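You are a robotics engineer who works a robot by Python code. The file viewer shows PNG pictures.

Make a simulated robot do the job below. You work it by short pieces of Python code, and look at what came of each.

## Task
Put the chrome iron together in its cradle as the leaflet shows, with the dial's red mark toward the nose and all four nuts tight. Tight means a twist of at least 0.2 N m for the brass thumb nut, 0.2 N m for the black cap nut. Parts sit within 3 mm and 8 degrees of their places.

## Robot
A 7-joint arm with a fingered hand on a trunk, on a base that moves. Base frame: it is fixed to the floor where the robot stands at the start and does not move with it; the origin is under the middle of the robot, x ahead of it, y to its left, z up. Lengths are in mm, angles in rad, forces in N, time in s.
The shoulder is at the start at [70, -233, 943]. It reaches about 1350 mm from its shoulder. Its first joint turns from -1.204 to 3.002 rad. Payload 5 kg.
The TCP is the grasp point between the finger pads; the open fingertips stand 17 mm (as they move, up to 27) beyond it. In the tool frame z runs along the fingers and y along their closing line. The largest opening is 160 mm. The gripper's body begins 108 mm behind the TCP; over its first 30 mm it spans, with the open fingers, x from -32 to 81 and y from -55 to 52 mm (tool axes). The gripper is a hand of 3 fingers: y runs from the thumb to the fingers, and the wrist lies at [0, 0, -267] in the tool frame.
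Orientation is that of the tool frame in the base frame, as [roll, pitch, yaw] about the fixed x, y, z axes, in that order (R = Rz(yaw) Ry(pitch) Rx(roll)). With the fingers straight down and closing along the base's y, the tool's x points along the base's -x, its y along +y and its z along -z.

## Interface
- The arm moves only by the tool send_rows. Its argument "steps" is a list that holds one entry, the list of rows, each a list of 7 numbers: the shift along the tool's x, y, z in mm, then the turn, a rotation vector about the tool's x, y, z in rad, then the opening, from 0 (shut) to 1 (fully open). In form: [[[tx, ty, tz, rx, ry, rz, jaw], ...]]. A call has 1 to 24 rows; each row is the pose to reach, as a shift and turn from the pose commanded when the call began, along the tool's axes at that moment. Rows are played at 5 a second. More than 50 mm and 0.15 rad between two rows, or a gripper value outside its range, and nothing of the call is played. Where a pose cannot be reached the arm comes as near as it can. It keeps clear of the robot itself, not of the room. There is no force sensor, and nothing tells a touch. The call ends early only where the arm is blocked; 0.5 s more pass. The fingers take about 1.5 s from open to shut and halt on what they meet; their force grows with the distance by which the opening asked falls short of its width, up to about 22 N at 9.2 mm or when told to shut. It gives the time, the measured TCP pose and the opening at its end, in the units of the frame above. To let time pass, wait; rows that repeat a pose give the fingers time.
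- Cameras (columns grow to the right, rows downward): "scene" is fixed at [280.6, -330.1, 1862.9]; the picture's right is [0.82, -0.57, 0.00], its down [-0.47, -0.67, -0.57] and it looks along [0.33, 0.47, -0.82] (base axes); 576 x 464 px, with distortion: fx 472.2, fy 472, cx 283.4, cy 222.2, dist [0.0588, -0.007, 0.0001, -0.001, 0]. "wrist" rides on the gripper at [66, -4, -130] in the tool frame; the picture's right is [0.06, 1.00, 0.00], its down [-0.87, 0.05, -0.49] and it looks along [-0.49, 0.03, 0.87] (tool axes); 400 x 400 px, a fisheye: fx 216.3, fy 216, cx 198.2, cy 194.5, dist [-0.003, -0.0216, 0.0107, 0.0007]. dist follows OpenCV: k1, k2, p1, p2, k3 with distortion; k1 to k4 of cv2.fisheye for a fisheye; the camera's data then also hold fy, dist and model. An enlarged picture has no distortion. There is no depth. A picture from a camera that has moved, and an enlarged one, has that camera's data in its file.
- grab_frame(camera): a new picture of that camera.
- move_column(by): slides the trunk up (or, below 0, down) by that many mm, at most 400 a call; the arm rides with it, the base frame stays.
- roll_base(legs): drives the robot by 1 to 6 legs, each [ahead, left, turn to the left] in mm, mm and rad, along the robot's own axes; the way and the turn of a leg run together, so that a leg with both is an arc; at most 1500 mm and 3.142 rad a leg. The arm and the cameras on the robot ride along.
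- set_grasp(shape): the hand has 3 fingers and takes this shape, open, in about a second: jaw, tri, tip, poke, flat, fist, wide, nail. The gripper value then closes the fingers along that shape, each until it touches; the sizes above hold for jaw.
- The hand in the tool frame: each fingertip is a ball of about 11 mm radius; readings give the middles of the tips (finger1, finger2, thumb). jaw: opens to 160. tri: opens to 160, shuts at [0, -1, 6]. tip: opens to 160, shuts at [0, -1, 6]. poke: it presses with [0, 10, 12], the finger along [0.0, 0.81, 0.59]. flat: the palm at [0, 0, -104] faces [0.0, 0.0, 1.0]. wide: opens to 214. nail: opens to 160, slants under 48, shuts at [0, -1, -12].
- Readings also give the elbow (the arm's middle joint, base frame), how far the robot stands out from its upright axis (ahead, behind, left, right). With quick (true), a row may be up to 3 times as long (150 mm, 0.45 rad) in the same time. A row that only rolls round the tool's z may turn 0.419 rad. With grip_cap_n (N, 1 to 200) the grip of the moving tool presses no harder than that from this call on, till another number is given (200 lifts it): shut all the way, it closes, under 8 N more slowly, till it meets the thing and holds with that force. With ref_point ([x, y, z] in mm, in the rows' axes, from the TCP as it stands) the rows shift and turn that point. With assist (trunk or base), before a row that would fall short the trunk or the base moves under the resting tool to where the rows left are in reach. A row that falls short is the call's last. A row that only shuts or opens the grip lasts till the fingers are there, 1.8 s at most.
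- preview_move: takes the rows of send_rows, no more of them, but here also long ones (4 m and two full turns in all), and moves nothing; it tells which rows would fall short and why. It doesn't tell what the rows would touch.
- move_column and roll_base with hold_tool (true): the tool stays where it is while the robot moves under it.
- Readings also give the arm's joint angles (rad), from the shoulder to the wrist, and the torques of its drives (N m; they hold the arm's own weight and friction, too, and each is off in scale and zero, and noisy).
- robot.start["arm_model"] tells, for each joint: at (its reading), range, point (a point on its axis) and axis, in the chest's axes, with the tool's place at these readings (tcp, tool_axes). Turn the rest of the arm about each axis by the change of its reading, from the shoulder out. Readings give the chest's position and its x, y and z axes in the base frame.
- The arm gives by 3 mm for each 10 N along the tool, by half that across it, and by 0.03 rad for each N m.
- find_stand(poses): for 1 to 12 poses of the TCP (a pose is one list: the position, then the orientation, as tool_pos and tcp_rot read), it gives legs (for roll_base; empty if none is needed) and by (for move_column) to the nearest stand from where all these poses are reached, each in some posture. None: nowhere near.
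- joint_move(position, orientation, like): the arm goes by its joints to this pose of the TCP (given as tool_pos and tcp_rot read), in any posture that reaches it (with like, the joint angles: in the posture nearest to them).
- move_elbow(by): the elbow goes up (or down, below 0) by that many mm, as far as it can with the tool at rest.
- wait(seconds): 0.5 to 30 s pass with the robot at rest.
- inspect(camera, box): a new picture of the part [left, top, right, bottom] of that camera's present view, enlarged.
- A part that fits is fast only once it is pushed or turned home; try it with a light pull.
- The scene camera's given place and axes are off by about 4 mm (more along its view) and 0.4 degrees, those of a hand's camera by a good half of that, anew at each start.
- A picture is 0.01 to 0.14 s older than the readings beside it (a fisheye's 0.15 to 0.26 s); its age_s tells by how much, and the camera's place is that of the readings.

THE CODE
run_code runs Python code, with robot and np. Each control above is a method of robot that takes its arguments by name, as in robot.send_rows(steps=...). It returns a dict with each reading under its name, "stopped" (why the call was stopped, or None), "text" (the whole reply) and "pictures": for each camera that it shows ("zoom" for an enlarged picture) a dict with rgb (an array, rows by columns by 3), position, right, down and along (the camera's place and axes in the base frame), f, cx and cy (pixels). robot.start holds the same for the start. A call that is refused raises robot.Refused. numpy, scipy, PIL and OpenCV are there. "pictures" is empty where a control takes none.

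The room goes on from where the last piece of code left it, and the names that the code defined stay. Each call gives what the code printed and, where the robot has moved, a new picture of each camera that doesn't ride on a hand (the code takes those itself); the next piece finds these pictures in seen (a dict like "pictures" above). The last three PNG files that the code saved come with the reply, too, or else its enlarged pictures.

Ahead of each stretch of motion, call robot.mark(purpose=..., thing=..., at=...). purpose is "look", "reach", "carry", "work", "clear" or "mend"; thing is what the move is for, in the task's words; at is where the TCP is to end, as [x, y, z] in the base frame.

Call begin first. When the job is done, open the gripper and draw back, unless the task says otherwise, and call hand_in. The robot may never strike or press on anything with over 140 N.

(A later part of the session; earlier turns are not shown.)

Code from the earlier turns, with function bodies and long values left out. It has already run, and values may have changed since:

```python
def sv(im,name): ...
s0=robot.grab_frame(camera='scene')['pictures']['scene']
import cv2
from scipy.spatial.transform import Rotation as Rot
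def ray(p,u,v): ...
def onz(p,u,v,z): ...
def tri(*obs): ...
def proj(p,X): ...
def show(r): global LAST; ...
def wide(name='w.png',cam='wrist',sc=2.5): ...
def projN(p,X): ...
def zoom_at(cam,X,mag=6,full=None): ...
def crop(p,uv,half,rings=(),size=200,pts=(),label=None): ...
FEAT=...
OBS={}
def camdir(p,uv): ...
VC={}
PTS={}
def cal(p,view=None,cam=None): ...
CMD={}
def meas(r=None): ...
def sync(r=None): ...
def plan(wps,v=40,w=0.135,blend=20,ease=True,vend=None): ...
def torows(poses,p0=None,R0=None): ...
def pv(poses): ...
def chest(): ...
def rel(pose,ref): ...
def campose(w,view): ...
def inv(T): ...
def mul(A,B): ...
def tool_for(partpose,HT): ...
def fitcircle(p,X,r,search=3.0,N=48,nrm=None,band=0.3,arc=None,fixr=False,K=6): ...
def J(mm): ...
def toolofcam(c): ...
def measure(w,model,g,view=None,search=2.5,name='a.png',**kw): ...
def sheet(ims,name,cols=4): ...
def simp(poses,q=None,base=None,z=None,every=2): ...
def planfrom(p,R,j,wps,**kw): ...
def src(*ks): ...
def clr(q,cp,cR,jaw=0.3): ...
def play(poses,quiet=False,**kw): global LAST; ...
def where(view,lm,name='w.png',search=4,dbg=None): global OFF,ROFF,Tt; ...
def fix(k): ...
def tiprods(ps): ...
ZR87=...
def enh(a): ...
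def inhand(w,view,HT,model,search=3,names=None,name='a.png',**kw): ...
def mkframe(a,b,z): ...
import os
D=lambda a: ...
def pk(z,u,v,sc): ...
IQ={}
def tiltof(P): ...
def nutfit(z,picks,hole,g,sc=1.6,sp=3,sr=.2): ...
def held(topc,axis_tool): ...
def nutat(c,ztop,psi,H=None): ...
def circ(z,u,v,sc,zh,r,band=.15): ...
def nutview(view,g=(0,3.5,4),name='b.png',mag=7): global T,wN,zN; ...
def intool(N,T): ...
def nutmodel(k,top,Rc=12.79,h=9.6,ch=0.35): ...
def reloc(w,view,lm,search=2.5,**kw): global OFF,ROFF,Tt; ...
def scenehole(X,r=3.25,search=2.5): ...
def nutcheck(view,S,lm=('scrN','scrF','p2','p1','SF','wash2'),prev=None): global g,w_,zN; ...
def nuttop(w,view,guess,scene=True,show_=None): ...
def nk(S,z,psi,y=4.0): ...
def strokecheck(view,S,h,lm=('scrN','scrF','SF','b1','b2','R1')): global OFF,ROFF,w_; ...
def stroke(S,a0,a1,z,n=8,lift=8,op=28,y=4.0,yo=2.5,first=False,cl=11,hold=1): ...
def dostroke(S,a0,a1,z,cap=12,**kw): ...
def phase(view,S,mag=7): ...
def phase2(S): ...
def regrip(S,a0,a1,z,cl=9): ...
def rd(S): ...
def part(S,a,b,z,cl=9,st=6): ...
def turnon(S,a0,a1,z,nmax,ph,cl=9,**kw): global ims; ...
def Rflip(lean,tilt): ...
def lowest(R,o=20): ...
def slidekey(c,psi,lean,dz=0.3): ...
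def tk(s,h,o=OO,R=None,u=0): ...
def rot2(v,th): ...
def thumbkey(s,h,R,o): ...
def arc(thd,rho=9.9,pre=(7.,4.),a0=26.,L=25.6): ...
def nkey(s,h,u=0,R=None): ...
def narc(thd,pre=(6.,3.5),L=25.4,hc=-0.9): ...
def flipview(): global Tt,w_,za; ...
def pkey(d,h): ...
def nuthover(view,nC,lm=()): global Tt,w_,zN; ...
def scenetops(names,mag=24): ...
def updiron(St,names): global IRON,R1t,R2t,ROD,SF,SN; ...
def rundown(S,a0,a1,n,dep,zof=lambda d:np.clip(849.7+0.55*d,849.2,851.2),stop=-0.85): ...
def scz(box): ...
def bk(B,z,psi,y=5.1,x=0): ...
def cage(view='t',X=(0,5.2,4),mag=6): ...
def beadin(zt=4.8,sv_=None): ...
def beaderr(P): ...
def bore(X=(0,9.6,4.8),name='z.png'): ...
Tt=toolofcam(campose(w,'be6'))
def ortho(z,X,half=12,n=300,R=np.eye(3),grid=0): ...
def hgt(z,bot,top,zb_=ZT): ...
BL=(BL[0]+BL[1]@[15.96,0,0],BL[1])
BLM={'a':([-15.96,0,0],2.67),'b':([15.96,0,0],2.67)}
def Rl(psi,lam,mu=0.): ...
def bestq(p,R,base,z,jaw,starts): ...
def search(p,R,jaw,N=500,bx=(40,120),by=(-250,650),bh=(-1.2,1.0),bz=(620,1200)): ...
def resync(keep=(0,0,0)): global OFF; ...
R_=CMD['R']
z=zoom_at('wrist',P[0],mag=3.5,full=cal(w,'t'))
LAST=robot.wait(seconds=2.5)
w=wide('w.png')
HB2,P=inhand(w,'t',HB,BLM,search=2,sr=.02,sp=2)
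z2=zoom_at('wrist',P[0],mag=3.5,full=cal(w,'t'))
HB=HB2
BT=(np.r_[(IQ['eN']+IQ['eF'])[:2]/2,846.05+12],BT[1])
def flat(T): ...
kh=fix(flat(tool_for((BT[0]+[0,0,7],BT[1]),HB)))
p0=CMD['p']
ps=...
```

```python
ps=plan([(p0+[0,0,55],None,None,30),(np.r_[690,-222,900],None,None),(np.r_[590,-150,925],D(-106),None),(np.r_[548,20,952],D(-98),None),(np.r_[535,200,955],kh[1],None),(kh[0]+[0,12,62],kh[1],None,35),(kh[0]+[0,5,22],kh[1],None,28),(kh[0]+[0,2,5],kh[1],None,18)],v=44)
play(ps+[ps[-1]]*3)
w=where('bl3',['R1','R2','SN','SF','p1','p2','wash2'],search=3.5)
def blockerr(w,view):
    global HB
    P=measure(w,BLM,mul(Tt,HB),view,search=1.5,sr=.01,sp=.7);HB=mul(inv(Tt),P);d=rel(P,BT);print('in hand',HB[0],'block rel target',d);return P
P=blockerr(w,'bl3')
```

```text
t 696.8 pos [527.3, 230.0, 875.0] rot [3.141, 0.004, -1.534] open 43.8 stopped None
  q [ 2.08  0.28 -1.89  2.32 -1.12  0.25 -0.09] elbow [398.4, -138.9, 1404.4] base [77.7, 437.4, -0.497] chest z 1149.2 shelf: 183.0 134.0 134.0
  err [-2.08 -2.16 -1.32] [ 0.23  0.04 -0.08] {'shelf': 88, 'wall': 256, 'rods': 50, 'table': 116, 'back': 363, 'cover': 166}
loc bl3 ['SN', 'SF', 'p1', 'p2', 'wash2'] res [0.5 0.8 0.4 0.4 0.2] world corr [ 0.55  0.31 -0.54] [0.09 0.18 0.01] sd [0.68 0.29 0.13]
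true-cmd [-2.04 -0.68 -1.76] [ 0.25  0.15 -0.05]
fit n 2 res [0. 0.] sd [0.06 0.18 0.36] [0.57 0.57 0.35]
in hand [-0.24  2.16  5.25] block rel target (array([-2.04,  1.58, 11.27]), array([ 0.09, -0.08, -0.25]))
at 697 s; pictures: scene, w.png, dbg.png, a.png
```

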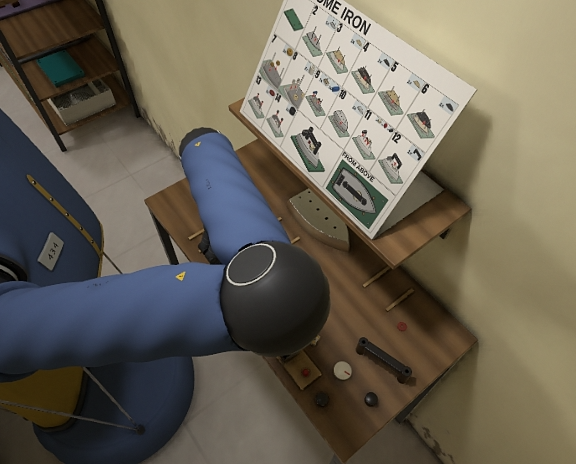

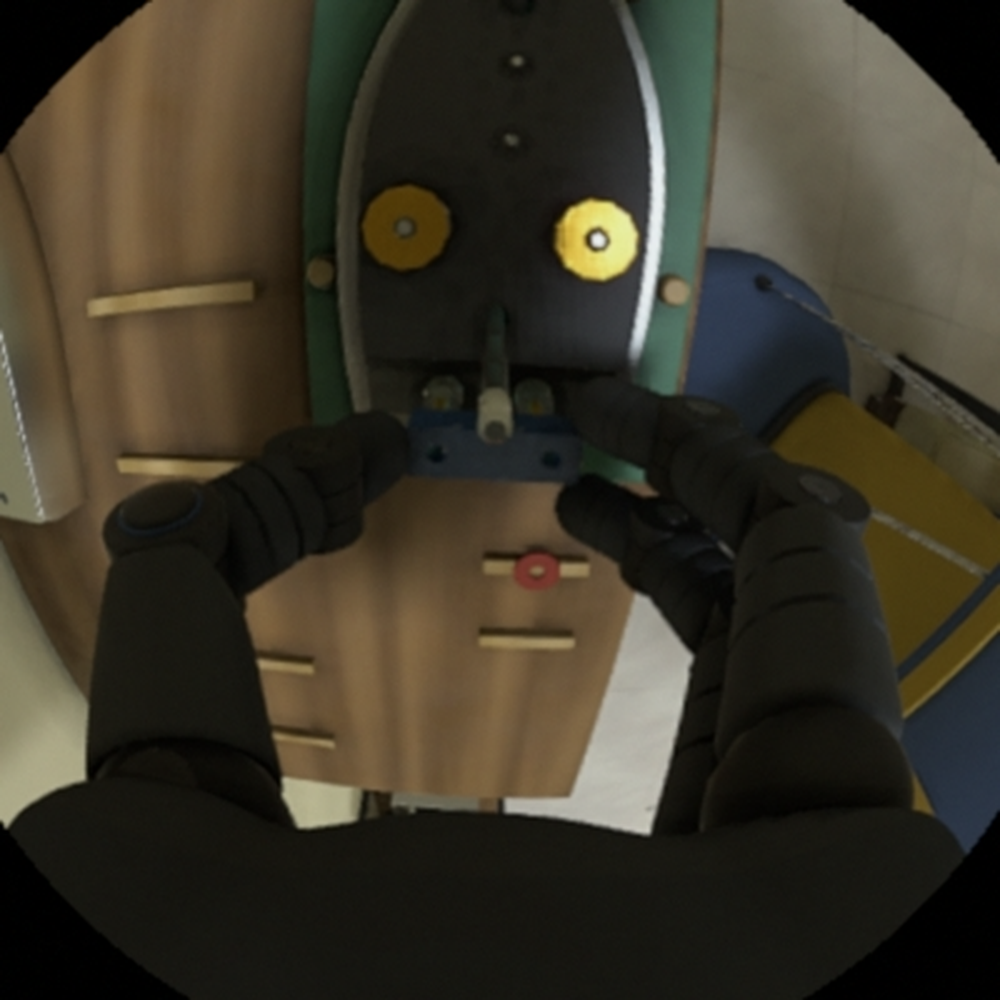

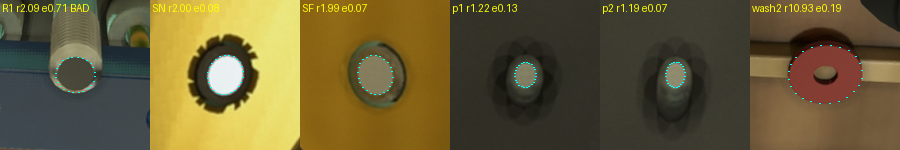

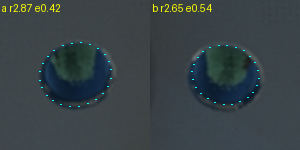

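```python
_fc=fitcircle
import inspect as _insp
def observe(view,cam,names,full=None,search=4,name=None,mag=6,maxres=0.36,store=True):
    ims=[];full=full or s0;fc=cal(full,view);out={}
    for n in names:
        X,r=FEAT[n][:2]
        u,v=proj(fc,X)
        if cam=='wrist' and np.hypot(u-198,v-194)>205: continue
        z=zoom_at(cam,X,mag=mag,full=fc);zc=cal(z,view)
        f=fitcircle(zc,X,r,search=search)
        if n in('R1','R2') and f['res']>0.25:
            # the far rim is bright: fit the near two thirds only
            X1=onz(zc,*f['uv'],X[2]);d=zc['position']-X1;a0=np.arctan2(d[1],d[0])
            for _ in range(2):
                f=fitcircle(zc,X1,1.97,search=0,band=.14,arc=(a0-1.9,a0+1.9));X1=onz(zc,*f['uv'],X[2])
        ok=f['res']<maxres and abs(f['r']-r)<max(0.6 if r>2.2 else 0.2,0.08*r)
        if ok:
            out[n]=(zc,*f['uv'])
            if store:
                o=OBS.setdefault(view,dict(cam=cam,pos=zc['raw'][0],R=zc['raw'][1],f={}))
                o['f'][n]=(camdir(z,f['uv']),z['f'])
        mmpp=np.linalg.norm(np.array(X)-z['position'])/z['f']*max(1,1+np.sum(camdir(z,f['uv'])**2))**-.75
        ims.append(crop(z,f['uv'],max(r*2,6)/mmpp,[f['ring']],size=150,label='%s r%.2f e%.2f %s'%(n,f['r'],f['res'],'' if ok else 'BAD')))
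    if name: sheet(ims,name,7)
    return out
HB=HB2
reloc(w,'bl3',['R1','SN','SF','p1','p2','wash2'],search=1.5);P=mul(Tt,HB);e=P[0]-BT[0];print(e,rel(P,BT)[1])
R_=CMD['R'];k=(CMD['p']-np.r_[e[:2],e[2]-2.5],R_,CMD['jaw'])
play([(CMD['p']-np.r_[e[:2],4],R_,k[2]),k,k,k,k],quiet=True)
w=where('bl4',['R1','SN','SF','p1','p2','wash2'],search=2.5);P=mul(Tt,HB);e=P[0]-BT[0];print(e,rel(P,BT)[1])
z=zoom_at('wrist',P[0],mag=3.5,full=cal(w,'bl4'));sv(cv2.resize(enh(z['rgb']),None,fx=2.2,fy=2.2),'z.png');os.remove('w.png')
```

```text
loc bl3 ['R1', 'SN', 'SF', 'p1', 'p2', 'wash2'] res [0.1 0.7 1.  0.5 0.2 0.2] world corr [-0.1  -0.03 -0.73] [ 0.21 -0.03  0.04] sd [0.08 0.06 0.1 ]
[-2.2   1.26 11.14] [ 0.2  -0.3  -0.02]
loc bl4 ['R1', 'SN', 'SF', 'p1', 'p2', 'wash2'] res [0.1 0.2 0.6 0.5 0.3 0.2] world corr [-1.06 -1.23 -1.22] [ 0.2  -0.14  0.05] sd [0.06 0.06 0.09]
true-cmd [-2.33 -0.81 -2.84] [ 0.32 -0.06 -0.01]
[-0.11 -0.05  1.51] [ 0.16 -0.29 -0.01]
at 698 s; pictures: scene, dbg.png, z.png
```

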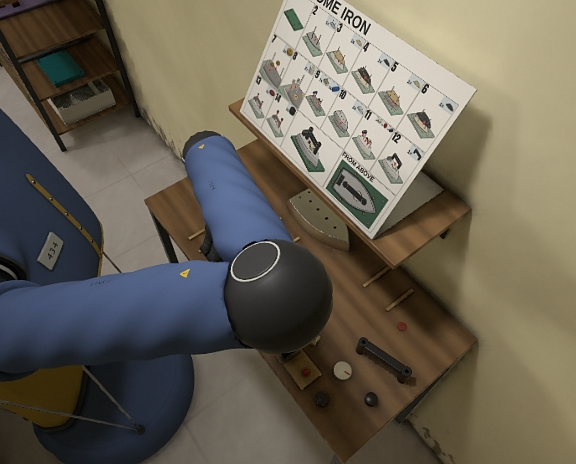

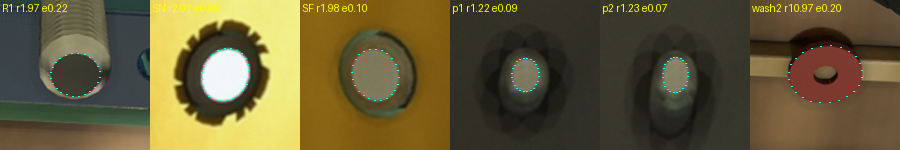

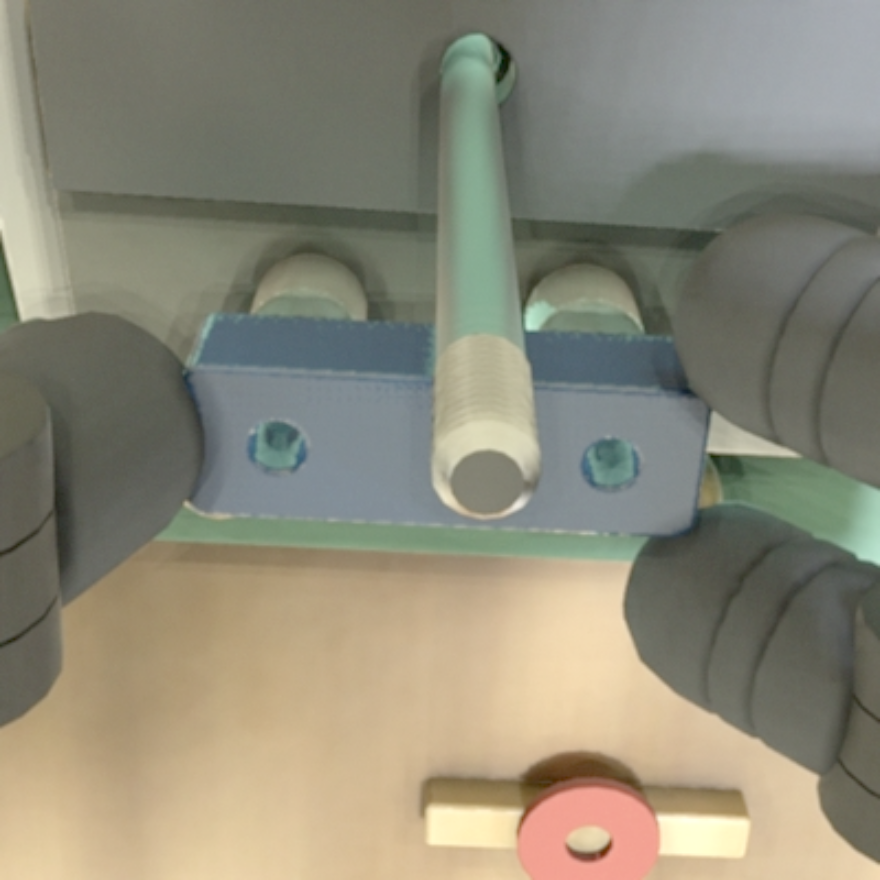

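```python
p0=CMD['p'].copy();j_=CMD['jaw']
play([(p0-[0,0,d],R_,j_) for d in (1.5,3.5,6,8.5,10.5,11.8,11.8,11.8)],quiet=True)
w=where('bl5',['R1','SN','SF','p1','p2','wash2'],search=2.5);P=measure(w,BLM,mul(Tt,HB),'bl5',search=2.5,sr=.03,sp=3);print(rel(P,BT),mul(inv(Tt),P)[0])
z=zoom_at('wrist',P[0],mag=3.5,full=cal(w,'bl5'));sv(cv2.resize(enh(z['rgb']),None,fx=2.2,fy=2.2),'z.png');os.remove('w.png')
```

```text
loc bl5 ['R1', 'SN', 'SF', 'p1', 'p2', 'wash2'] res [0.1 0.3 1.2 0.5 0.4 0.4] world corr [-0.54 -0.24 -0.85] [ 0.16 -0.08  0.08] sd [0.06 0.05 0.08]
true-cmd [-2.37 -1.17 -2.56] [ 0.34 -0.11 -0.02]
fit n 1 res [0.] sd [0.46 1.32 2.66] [1.72 1.72 5.73]
(array([-1.02, -0.07, -9.71]), array([ 0.17, -0.35, -0.02])) [-0.4   2.96  4.98]
at 700 s; pictures: scene, dbg.png, a.png, z.png
```

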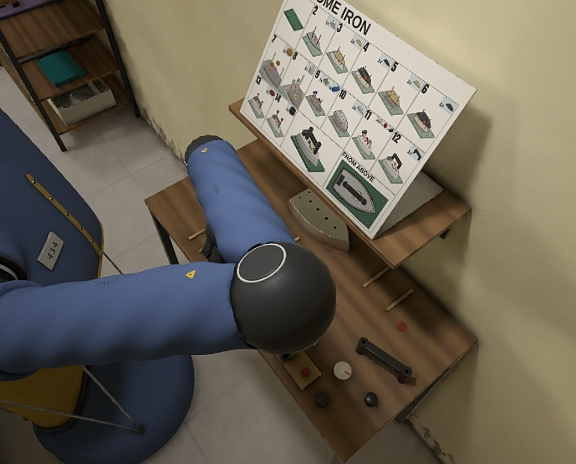

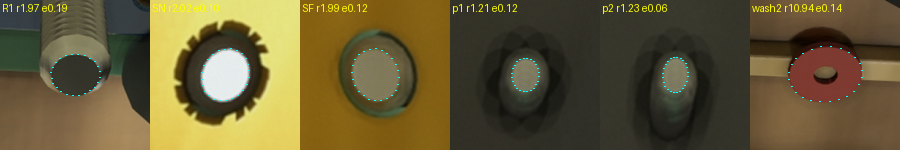

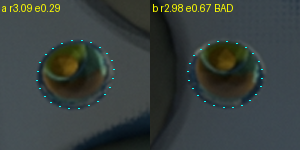

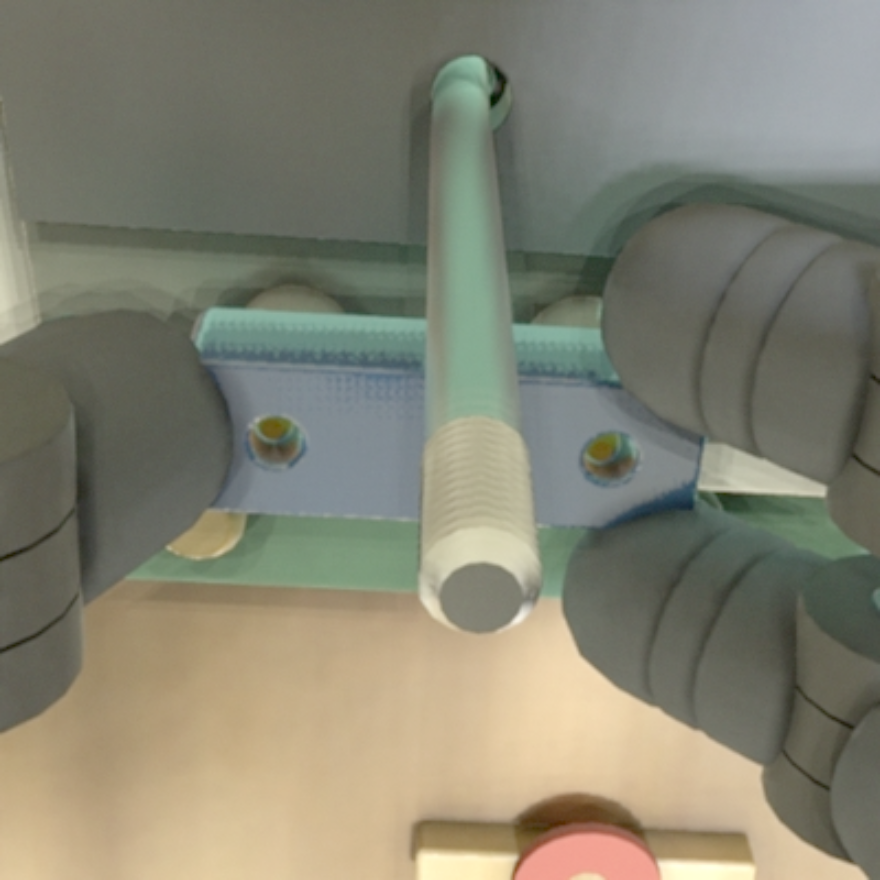

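```python
print(LAST['fingertips'],LAST['opening'])
p0=CMD['p'].copy()
robot.mark(purpose="clear",thing="blue terminal block",at=[float(v) for v in p0+[0,4,100]])
ps=[(p0,R_,J(46)),(p0,R_,J(54)),(p0+[0,0,3],R_,J(56))]+planfrom(p0+[0,0,3],R_,J(56),[(p0+[0,2,25],R_,J(56),16),(p0+[0,4,100],R_,J(50))],v=40)
play(ps+[ps[-1]],grip_cap_n=200)
w=where('bl6',['R1','R2','SN','SF','p1','p2','wash2'],search=3.5)
P=measure(w,BLM,(BT[0]-[0,0,11],BT[1]),'bl6',search=2.5,sr=.03,sp=3);print(rel(P,BT))
z=zoom_at('wrist',P[0],mag=5,full=cal(w,'bl6'));sv(cv2.resize(enh(z['rgb']),None,fx=2.2,fy=2.2),'z.png');os.remove('dbg.png');os.remove('a.png')
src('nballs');sheet([cv2.resize(enh(ZR87[k]['rgb']),None,fx=1.2,fy=1.2) for k in ('socket','lamp','dial','handle')],'b.png')
```

```text
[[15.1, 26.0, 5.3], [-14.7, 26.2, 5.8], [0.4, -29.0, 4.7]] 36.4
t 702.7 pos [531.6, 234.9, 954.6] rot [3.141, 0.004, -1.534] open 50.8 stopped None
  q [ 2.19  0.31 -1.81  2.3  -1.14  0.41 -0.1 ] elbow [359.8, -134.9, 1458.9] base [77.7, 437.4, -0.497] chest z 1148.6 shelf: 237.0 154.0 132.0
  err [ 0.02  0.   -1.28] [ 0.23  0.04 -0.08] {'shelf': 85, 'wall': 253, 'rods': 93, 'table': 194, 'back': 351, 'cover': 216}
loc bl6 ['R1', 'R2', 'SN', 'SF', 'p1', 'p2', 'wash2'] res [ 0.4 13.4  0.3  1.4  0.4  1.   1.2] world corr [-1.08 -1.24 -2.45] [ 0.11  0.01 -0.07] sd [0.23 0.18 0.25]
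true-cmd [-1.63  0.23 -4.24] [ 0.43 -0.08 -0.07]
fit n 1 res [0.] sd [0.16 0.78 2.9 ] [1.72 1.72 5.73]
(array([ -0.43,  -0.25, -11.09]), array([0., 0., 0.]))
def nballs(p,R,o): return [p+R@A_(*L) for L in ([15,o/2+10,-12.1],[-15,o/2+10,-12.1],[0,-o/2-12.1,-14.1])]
at 703 s; pictures: scene, w.png, z.png, b.png
```

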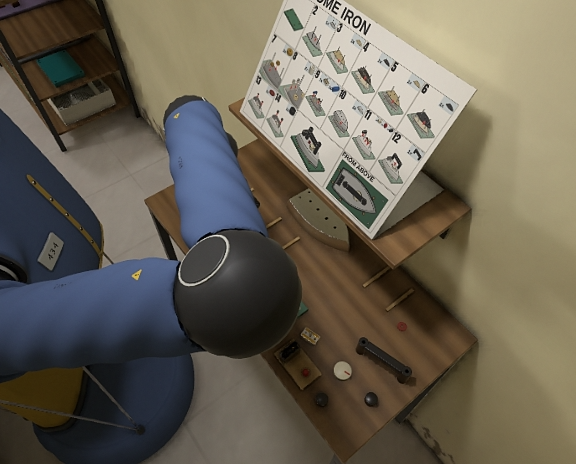

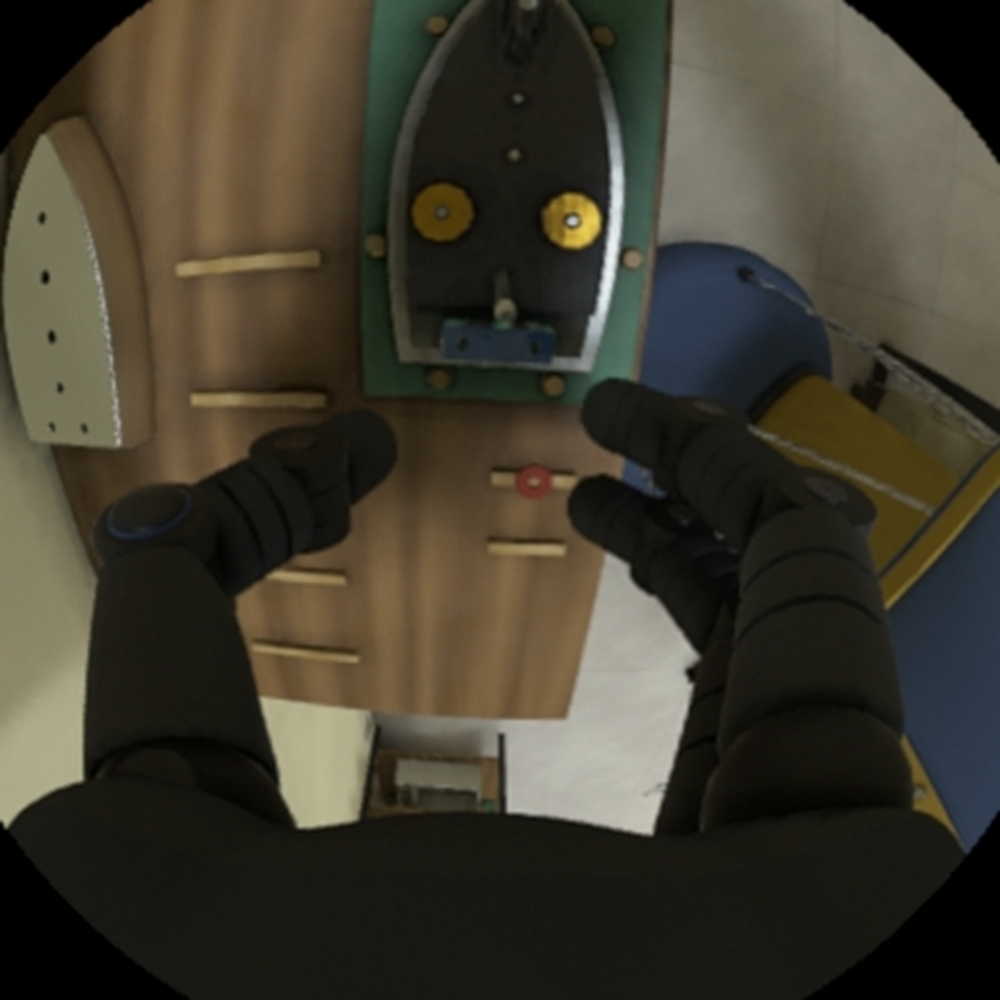

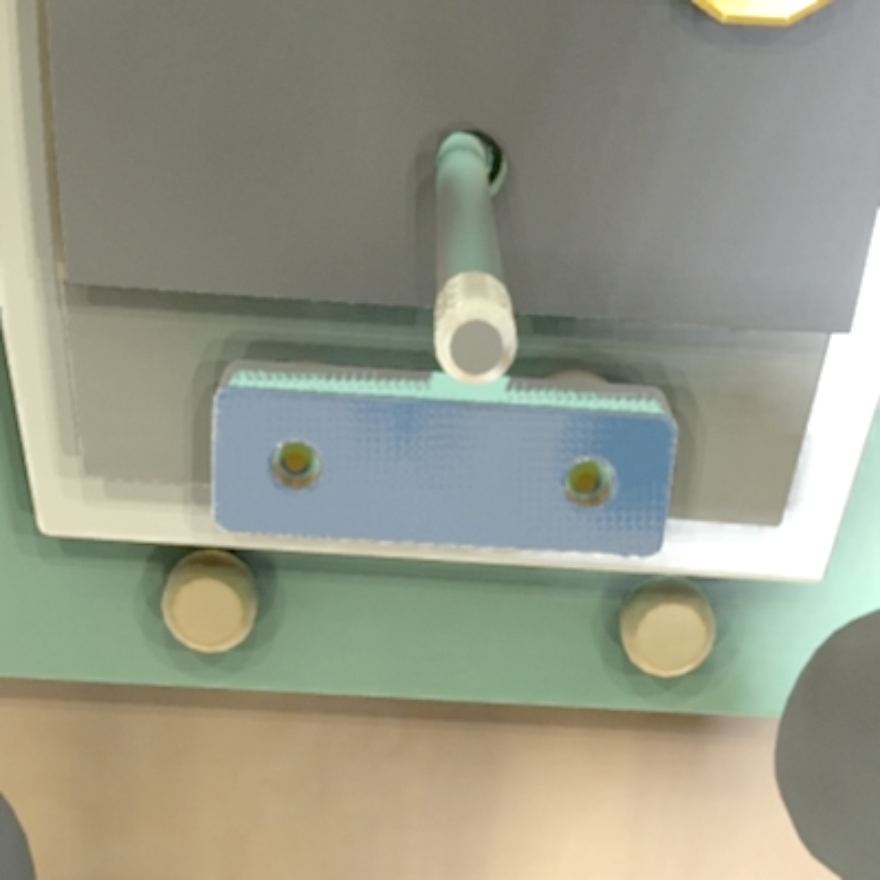

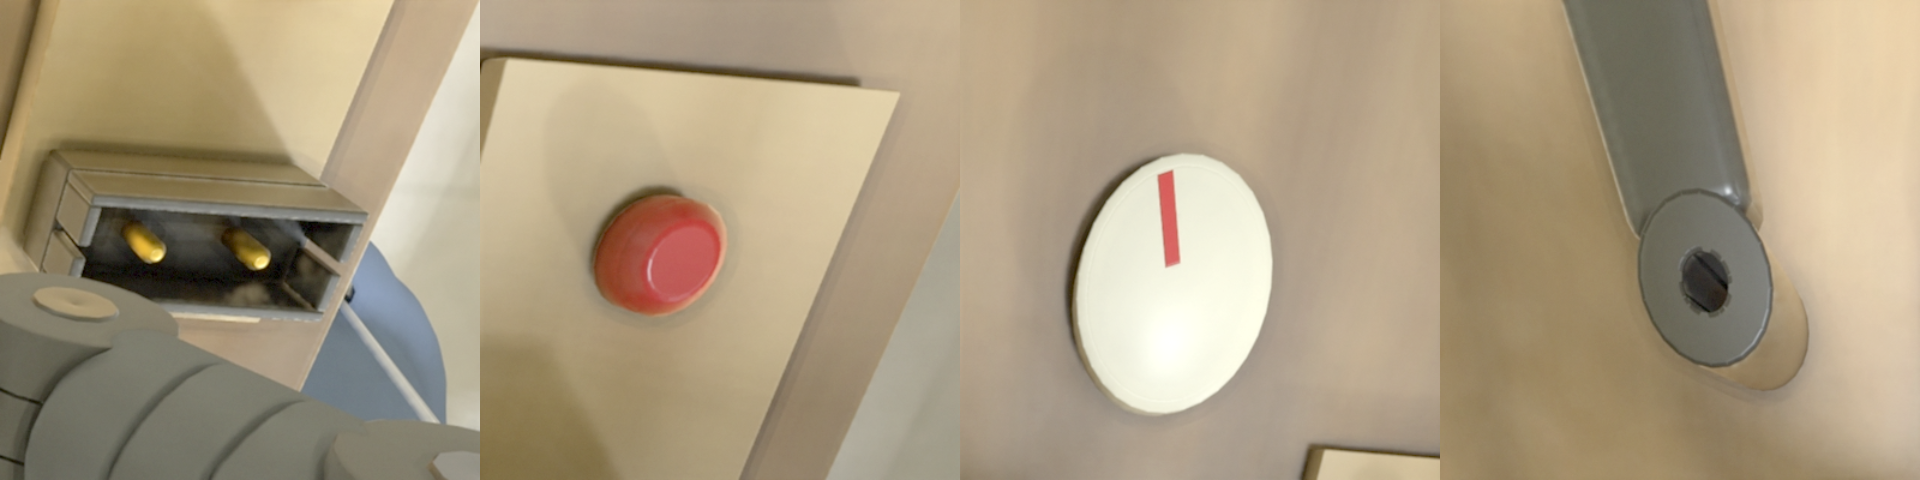

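```python
zs=cal(zoom_at('scene',[530,-45,815],mag=10));ZS_sock=zs
I=cv2.resize(enh(zs['rgb']),None,fx=2.6,fy=2.6,interpolation=cv2.INTER_CUBIC);sv(I,'a.png')
sv(cv2.resize(enh(ZR87['socket']['rgb']),None,fx=2.6,fy=2.6,interpolation=cv2.INTER_CUBIC),'b.png')
```

```text
at 703 s; pictures: a.png, b.png
```

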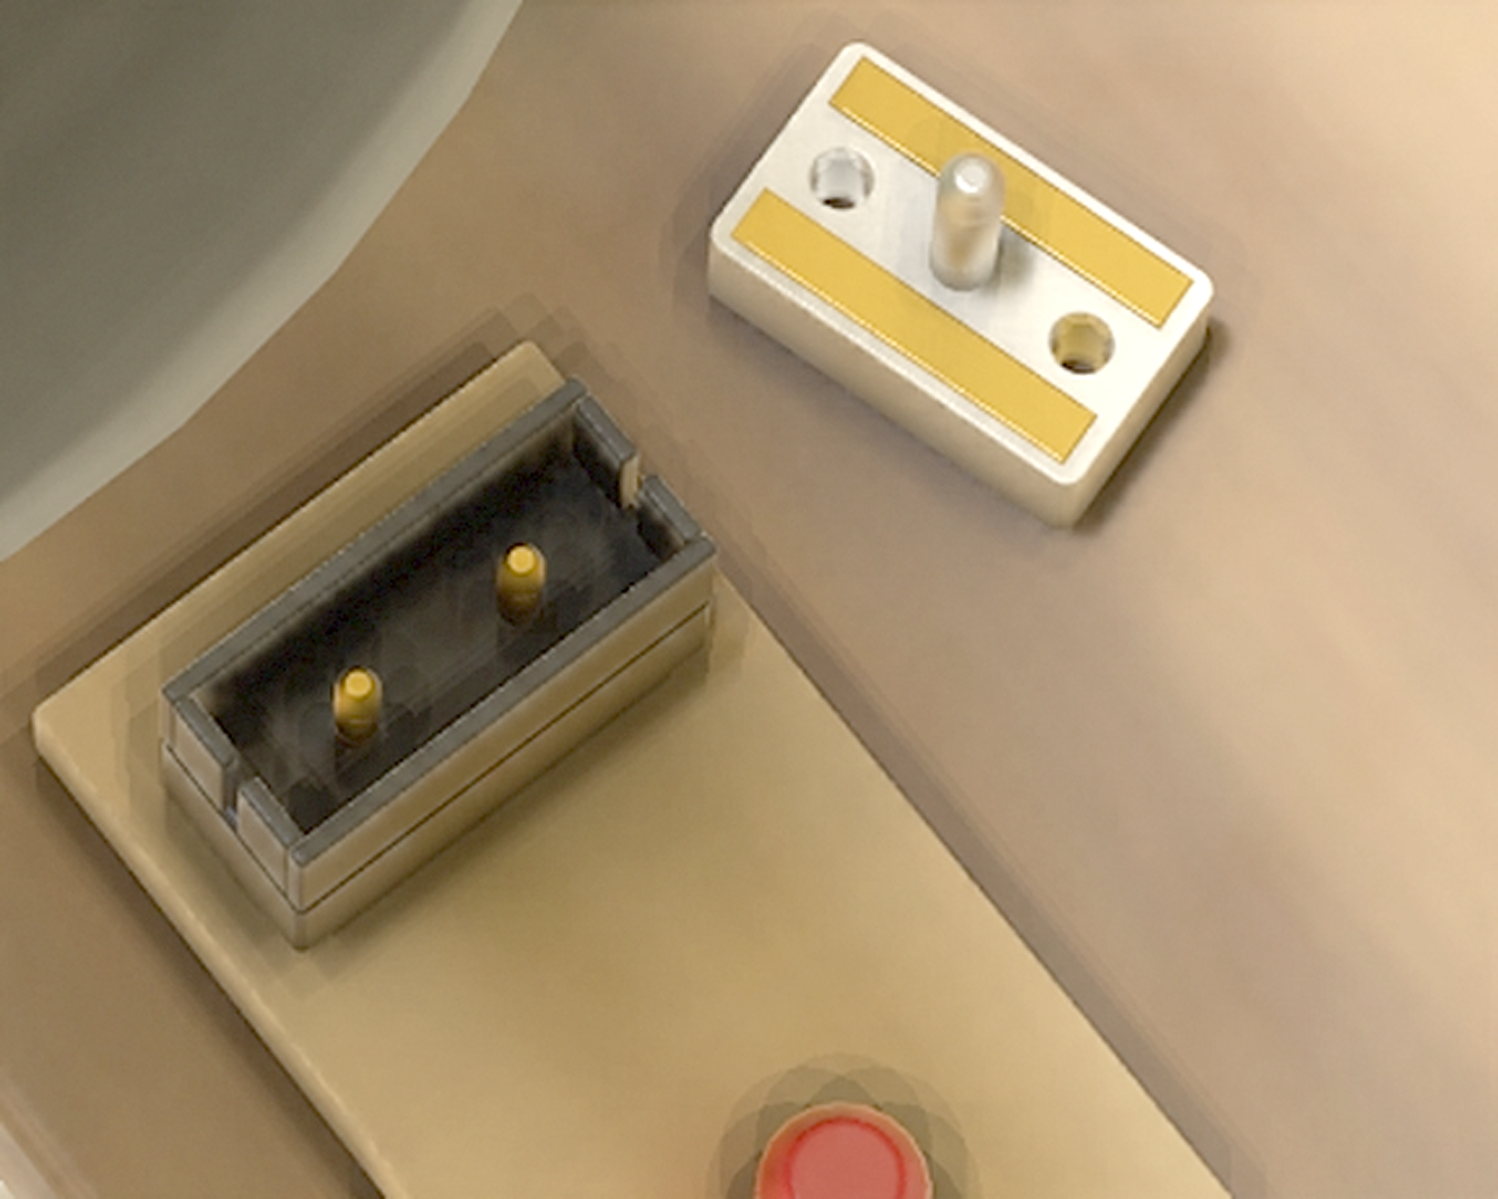

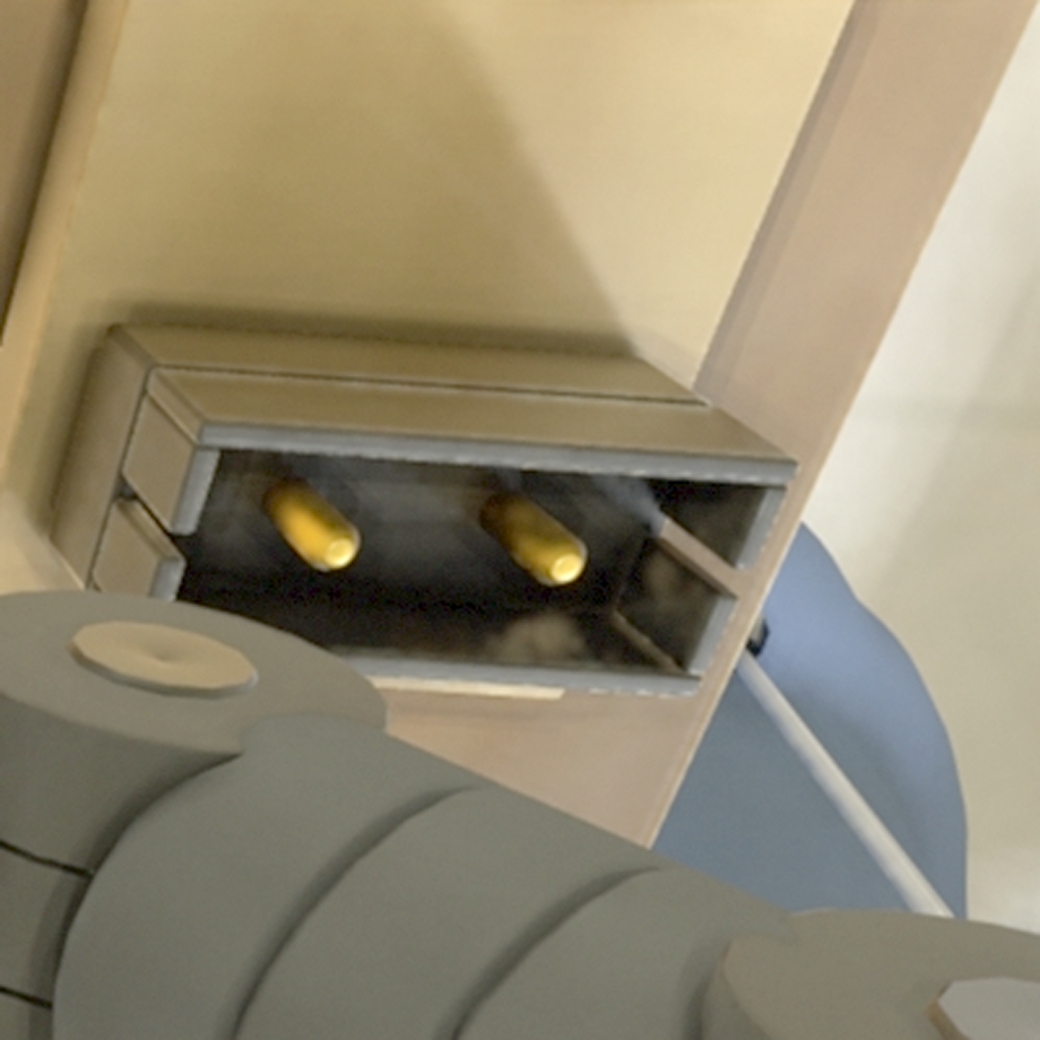

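```python
zr=ZR87['socket'];S_=lambda u,v:pk(zs,u,v,2.6);W_=lambda u,v:pk(zr,u,v,2.6)
for n,a,b in (('pinF',(521,557),(341,551)),('pinN',(358,683),(565,568)),('cFfront',(716,548),(199,430)),('cNfront',(298,857),(799,464)),('cNback',(163,691),(700,693)),('botF',(711,648),(108,326))):
    print(n,tri(S_(*a),W_(*b)))
for n,a,zz in (('cFback',(580,377),829.6),('blk FB',(532,338),807.6),('blk NB',(32,715),807.6),('blk F',(1233,1197),807.6),('botN',(300,950),807.6)): print(n,onz(*S_(*a),zz))
for n,a in (('c1',(857,40)),('c2',(1216,290)),('c3',(1070,485)),('c4',(708,238))): print(n,onz(*S_(*a),811.6))
```

```text
pinF (array([517.79, -37.37, 832.67]), [0.01, 0.01])
pinN (array([499.91, -38.22, 832.49]), [0.2, 0.2])
cFfront (array([532.1 , -45.92, 832.78]), [0.42, 0.42])
cNfront (array([486.74, -48.4 , 833.66]), [0.17, 0.17])
cNback (array([485.53, -29.69, 833.75]), [0.15, 0.15])
botF (array([532.01, -46.55, 809.98]), [0.52, 0.52])
cFback [532.13 -26.28 829.6 ]
blk FB [536.12 -14.39 807.6 ]
blk NB [480.1  -17.39 807.6 ]
blk F [ 540.9  -110.97  807.6 ]
botN [487.47 -47.85 807.6 ]
c1 [575.54  -9.53 811.6 ]
c2 [587.86 -46.73 811.6 ]
c3 [566.33 -53.67 811.6 ]
c4 [553.48 -16.99 811.6 ]
at 703 s; pictures: none, as the robot has not moved
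```

```python
w=wide('w.png');os.remove('w.png');VC['t']=np.zeros(6);T=toolofcam(campose(w,'t'));fc=cal(w,'t')
def intool_px(z,u,v,ax,val):
    o,d=ray(z,u,v);ol=T[1].T@(o-T[0]);dl=T[1].T@d;return ol+dl*(val-ol[ax])/dl[ax]
zA=cal(zoom_at('wrist',T[0]+T[1]@[8,-55,-20],mag=2.6,full=fc),'t');zB=cal(zoom_at('wrist',T[0]+T[1]@[10,55,-20],mag=2.6,full=fc),'t')
def grid(z,x,ys,zs_,sc=2.3):
    I=cv2.resize(enh(z['rgb']),None,fx=sc,fy=sc,interpolation=cv2.INTER_CUBIC).copy()
    for y in ys:
        for zz in zs_:
            u,v=(projN(z,T[0]+T[1]@[x,y,zz])+.5)*sc;cv2.circle(I,(int(u),int(v)),2,(255,0,0),-1)
            if y%20==0 and zz%20==0: cv2.putText(I,'%d,%d'%(y,zz),(int(u)+3,int(v)-3),0,.4,(255,255,0),1)
    return I
sheet([grid(zA,13,range(-90,-19,10),range(-70,21,10)),grid(zB,27,range(20,91,10),range(-70,21,10))],'a.png');print(LAST['fingertips'])
```

```text
[[15.3, 34.6, 6.5], [-14.4, 35.3, 5.5], [0.4, -37.1, 4.9]]
at 703 s; pictures: a.png
```

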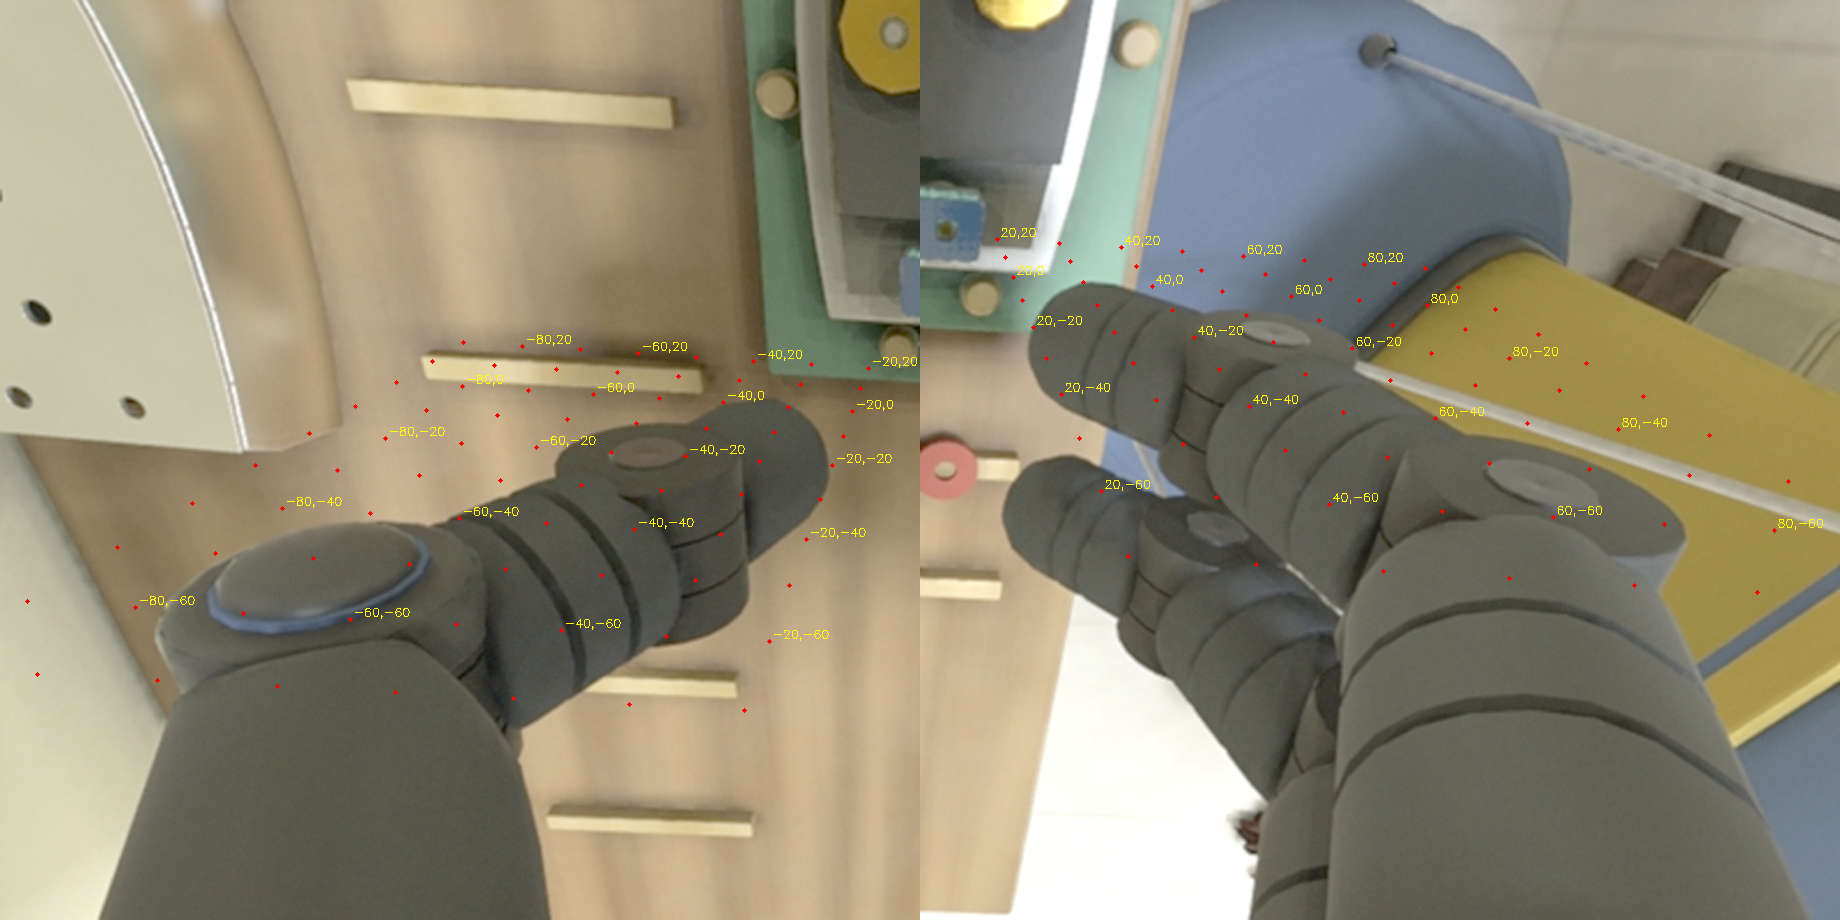

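```python
TH=mkframe(np.array([566.58,-19.35,0]),np.array([575.04,-43.88,0]),811.6);TH=(TH[0]+TH[1]@[12.97,0,0],TH[1])
THM={'a':([-12.97,0,0],2.9),'b':([12.97,0,0],2.9),'s':([0,0,20.3],1.3)}
azt=np.degrees(np.arctan2(TH[1][1,0],TH[1][0,0]));pt=azt-180;print(TH[0],azt,pt)
resync();OFF=np.array([0,0,-1.5]);ROFF=np.eye(3)
# thumb centre 18 from the shaft at opening 30 -> shaft at tool y=-9
k0=bk(TH[0],866,pt,y=-7);k1=bk(TH[0],830,pt,y=-9);k2=bk(TH[0],830,pt,y=-32);k3=bk(TH[0],817,pt,y=-20)
ps=plan([(np.r_[545,150,957],D(-130),J(42)),(np.r_[560,45,950],D(-195),J(34)),(k0[0]+[0,5,35],D(pt+12),J(30)),k0+(J(30),25)],v=46,w=0.2)
rest=planfrom(*ps[-1],[k1+(J(30),),k2+(J(30),),k3+(J(30),),(k3[0]+[0,0,40],None,None),(np.r_[560,60,950],D(-260),None),(np.r_[530,131,950],D(-267.8),None),(np.r_[530,131,850],None,None)])
print(len(ps),tiprods(ps));simp(ps+rest,every=3);pv(ps)
```

```text
[570.81 -31.61 811.6 ] -70.97151466901767 -250.97151466901767
shifted [ 0.02  0.   -1.28]
16 12
0 [533. 223. 955.] [ 2.19  0.33 -1.82  2.29 -1.15  0.4  -0.03] {'shelf': 81, 'wall': 249, 'rods': 89, 'table': 193, 'back': 349, 'cover': 213, 'm': 22} [ 358. -149. 1453.]
3 [544. 156. 957.] [ 2.18  0.44 -1.87  2.26 -1.2   0.4   0.39] {'shelf': 81, 'wall': 257, 'rods': 76, 'table': 195, 'back': 337, 'cover': 241, 'm': 25} [ 319. -194. 1437.]
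6 [552. 101. 954.] [ 2.16  0.52 -1.9   2.23 -1.24  0.39  0.85] {'shelf': 76, 'wall': 273, 'rods': 77, 'table': 192, 'back': 328, 'cover': 262, 'm': 22} [ 289. -227. 1419.]
9 [560.  47. 949.] [ 2.15  0.59 -1.92  2.18 -1.29  0.37  1.3 ] {'shelf': 71, 'wall': 266, 'rods': 70, 'table': 187, 'back': 319, 'cover': 248, 'm': 17} [ 262. -253. 1401.]
12 [573.  -6. 915.] [ 2.09  0.64 -1.96  2.11 -1.3   0.31  1.76] {'shelf': 61, 'wall': 232, 'rods': 84, 'table': 153, 'back': 315, 'cover': 209, 'm': 16} [ 250. -276. 1367.]
15 [577. -29. 868.] [ 2.01  0.67 -1.99  2.09 -1.29  0.23  2.12] {'shelf': 50, 'wall': 222, 'rods': 78, 'table': 105, 'back': 316, 'cover': 192, 'm': 17} [ 252. -290. 1332.]
18 [590. -25. 838.] [ 1.97  0.64 -2.    2.06 -1.26  0.19  2.12] {'shelf': 39, 'wall': 210, 'rods': 59, 'table': 76, 'back': 322, 'cover': 169, 'm': 20} [ 271. -287. 1316.]
21 [568.  37. 926.] [ 2.07  0.6  -1.9   2.16 -1.32  0.32  2.39] {'shelf': 64, 'wall': 229, 'rods': 75, 'table': 164, 'back': 322, 'cover': 209, 'm': 14} [ 272. -264. 1369.]
24 [531. 128. 943.] [ 2.09  0.51 -1.8   2.29 -1.3   0.36  2.8 ] {'shelf': 95, 'wall': 262, 'rods': 81, 'table': 181, 'back': 334, 'cover': 226, 'm': 16} [ 309. -231. 1391.]
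27 [530. 131. 850.] [ 1.96  0.48 -1.88  2.3  -1.26  0.18  2.82] {'shelf': 89, 'wall': 263, 'rods': 35, 'table': 88, 'back': 345, 'cover': 173, 'm': 17} [ 345. -236. 1332.]
worst {'shelf': 37, 'wall': 206, 'rods': 35, 'table': 66, 'back': 314, 'cover': 162, 'm': 13}
preview: every row is in reach
fingertips at the last pose, as now bent (base frame): [[604.0, -5.0, 861.0], [614.0, -33.0, 861.0], [541.0, -42.0, 862.0]]
at 703 s; pictures: scene
```

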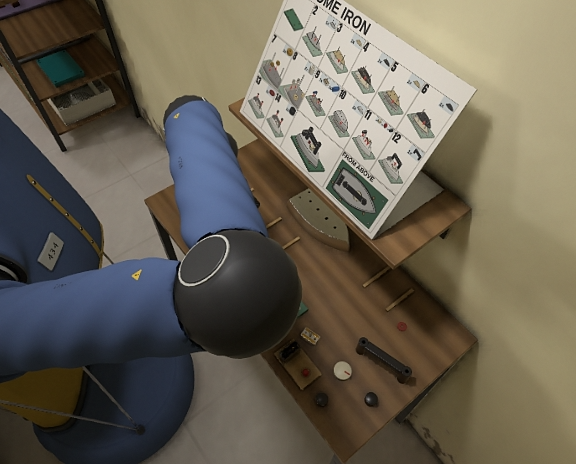

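```python
def play(poses,quiet=False,**kw):
    global LAST
    nch=int(np.ceil(len(poses)/24));sz=int(np.ceil(len(poses)/nch))
    for i in range(0,len(poses),sz):
        ch=poses[i:i+sz];r=robot.send_rows(steps=[torows(ch)],**kw);LAST=r
        CMD['p'],CMD['R'],CMD['jaw']=np.array(ch[-1][0]),ch[-1][1],ch[-1][2]
        p,R=meas(r);err=p-CMD['p'];ea=Rot.from_matrix(R@CMD['R'].T).as_rotvec()
        if r['stopped'] or np.linalg.norm(err)>18:
            print('!!',r['text']);show(r);print('err',err)
            if r['stopped'] and 'measured one' in r['stopped']: sync(r)
            raise RuntimeError('move stopped or fell short')
    if not quiet: show(r);print('  err',err,np.degrees(ea),clr(np.array(r['joint angles']),*chest()))
    return r
robot.mark(purpose="reach",thing="thermostat",at=[float(v) for v in k1[0]])
play(ps+[ps[-1]]*3,quick=True)
for n,L,r in (('thA',[-12.97,0,0],2.9),('thB',[12.97,0,0],2.9)): PTS[n]=TH[0]+TH[1]@L;FEAT[n]=(PTS[n].copy(),r)
w=where('th1',['thA','thB','scrF','scrN','R2'],search=4)
print(Tt[1].T@(TH[0]-Tt[0]))
```

```text
t 706.5 pos [578.5, -30.5, 867.1] rot [3.14, 0.002, 1.901] open 30.7 stopped None
  q [ 2.06  0.65 -2.05  2.09 -1.24  0.24  2.13] elbow [251.7, -277.5, 1352.5] base [77.7, 437.4, -0.497] chest z 1146.9 shelf: 141.0 99.0 98.0
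  err [ 1.07 -1.17 -0.4 ] [-0.08 -0.12 -0.11] {'shelf': 52, 'wall': 220, 'rods': 77, 'table': 103, 'back': 315, 'cover': 189}
loc th1 ['thA', 'scrF', 'scrN'] res [0.4 0.4 0.5] world corr [-1.63  1.23 -0.55] [-0.24 -0.23  0.05] sd [0.81 0.77 0.41]
true-cmd [-1.3   0.05 -2.12] [-0.2  -0.26 -0.12]
[-0.23 -5.96 53.76]
at 707 s; pictures: scene, w.png, dbg.png
```

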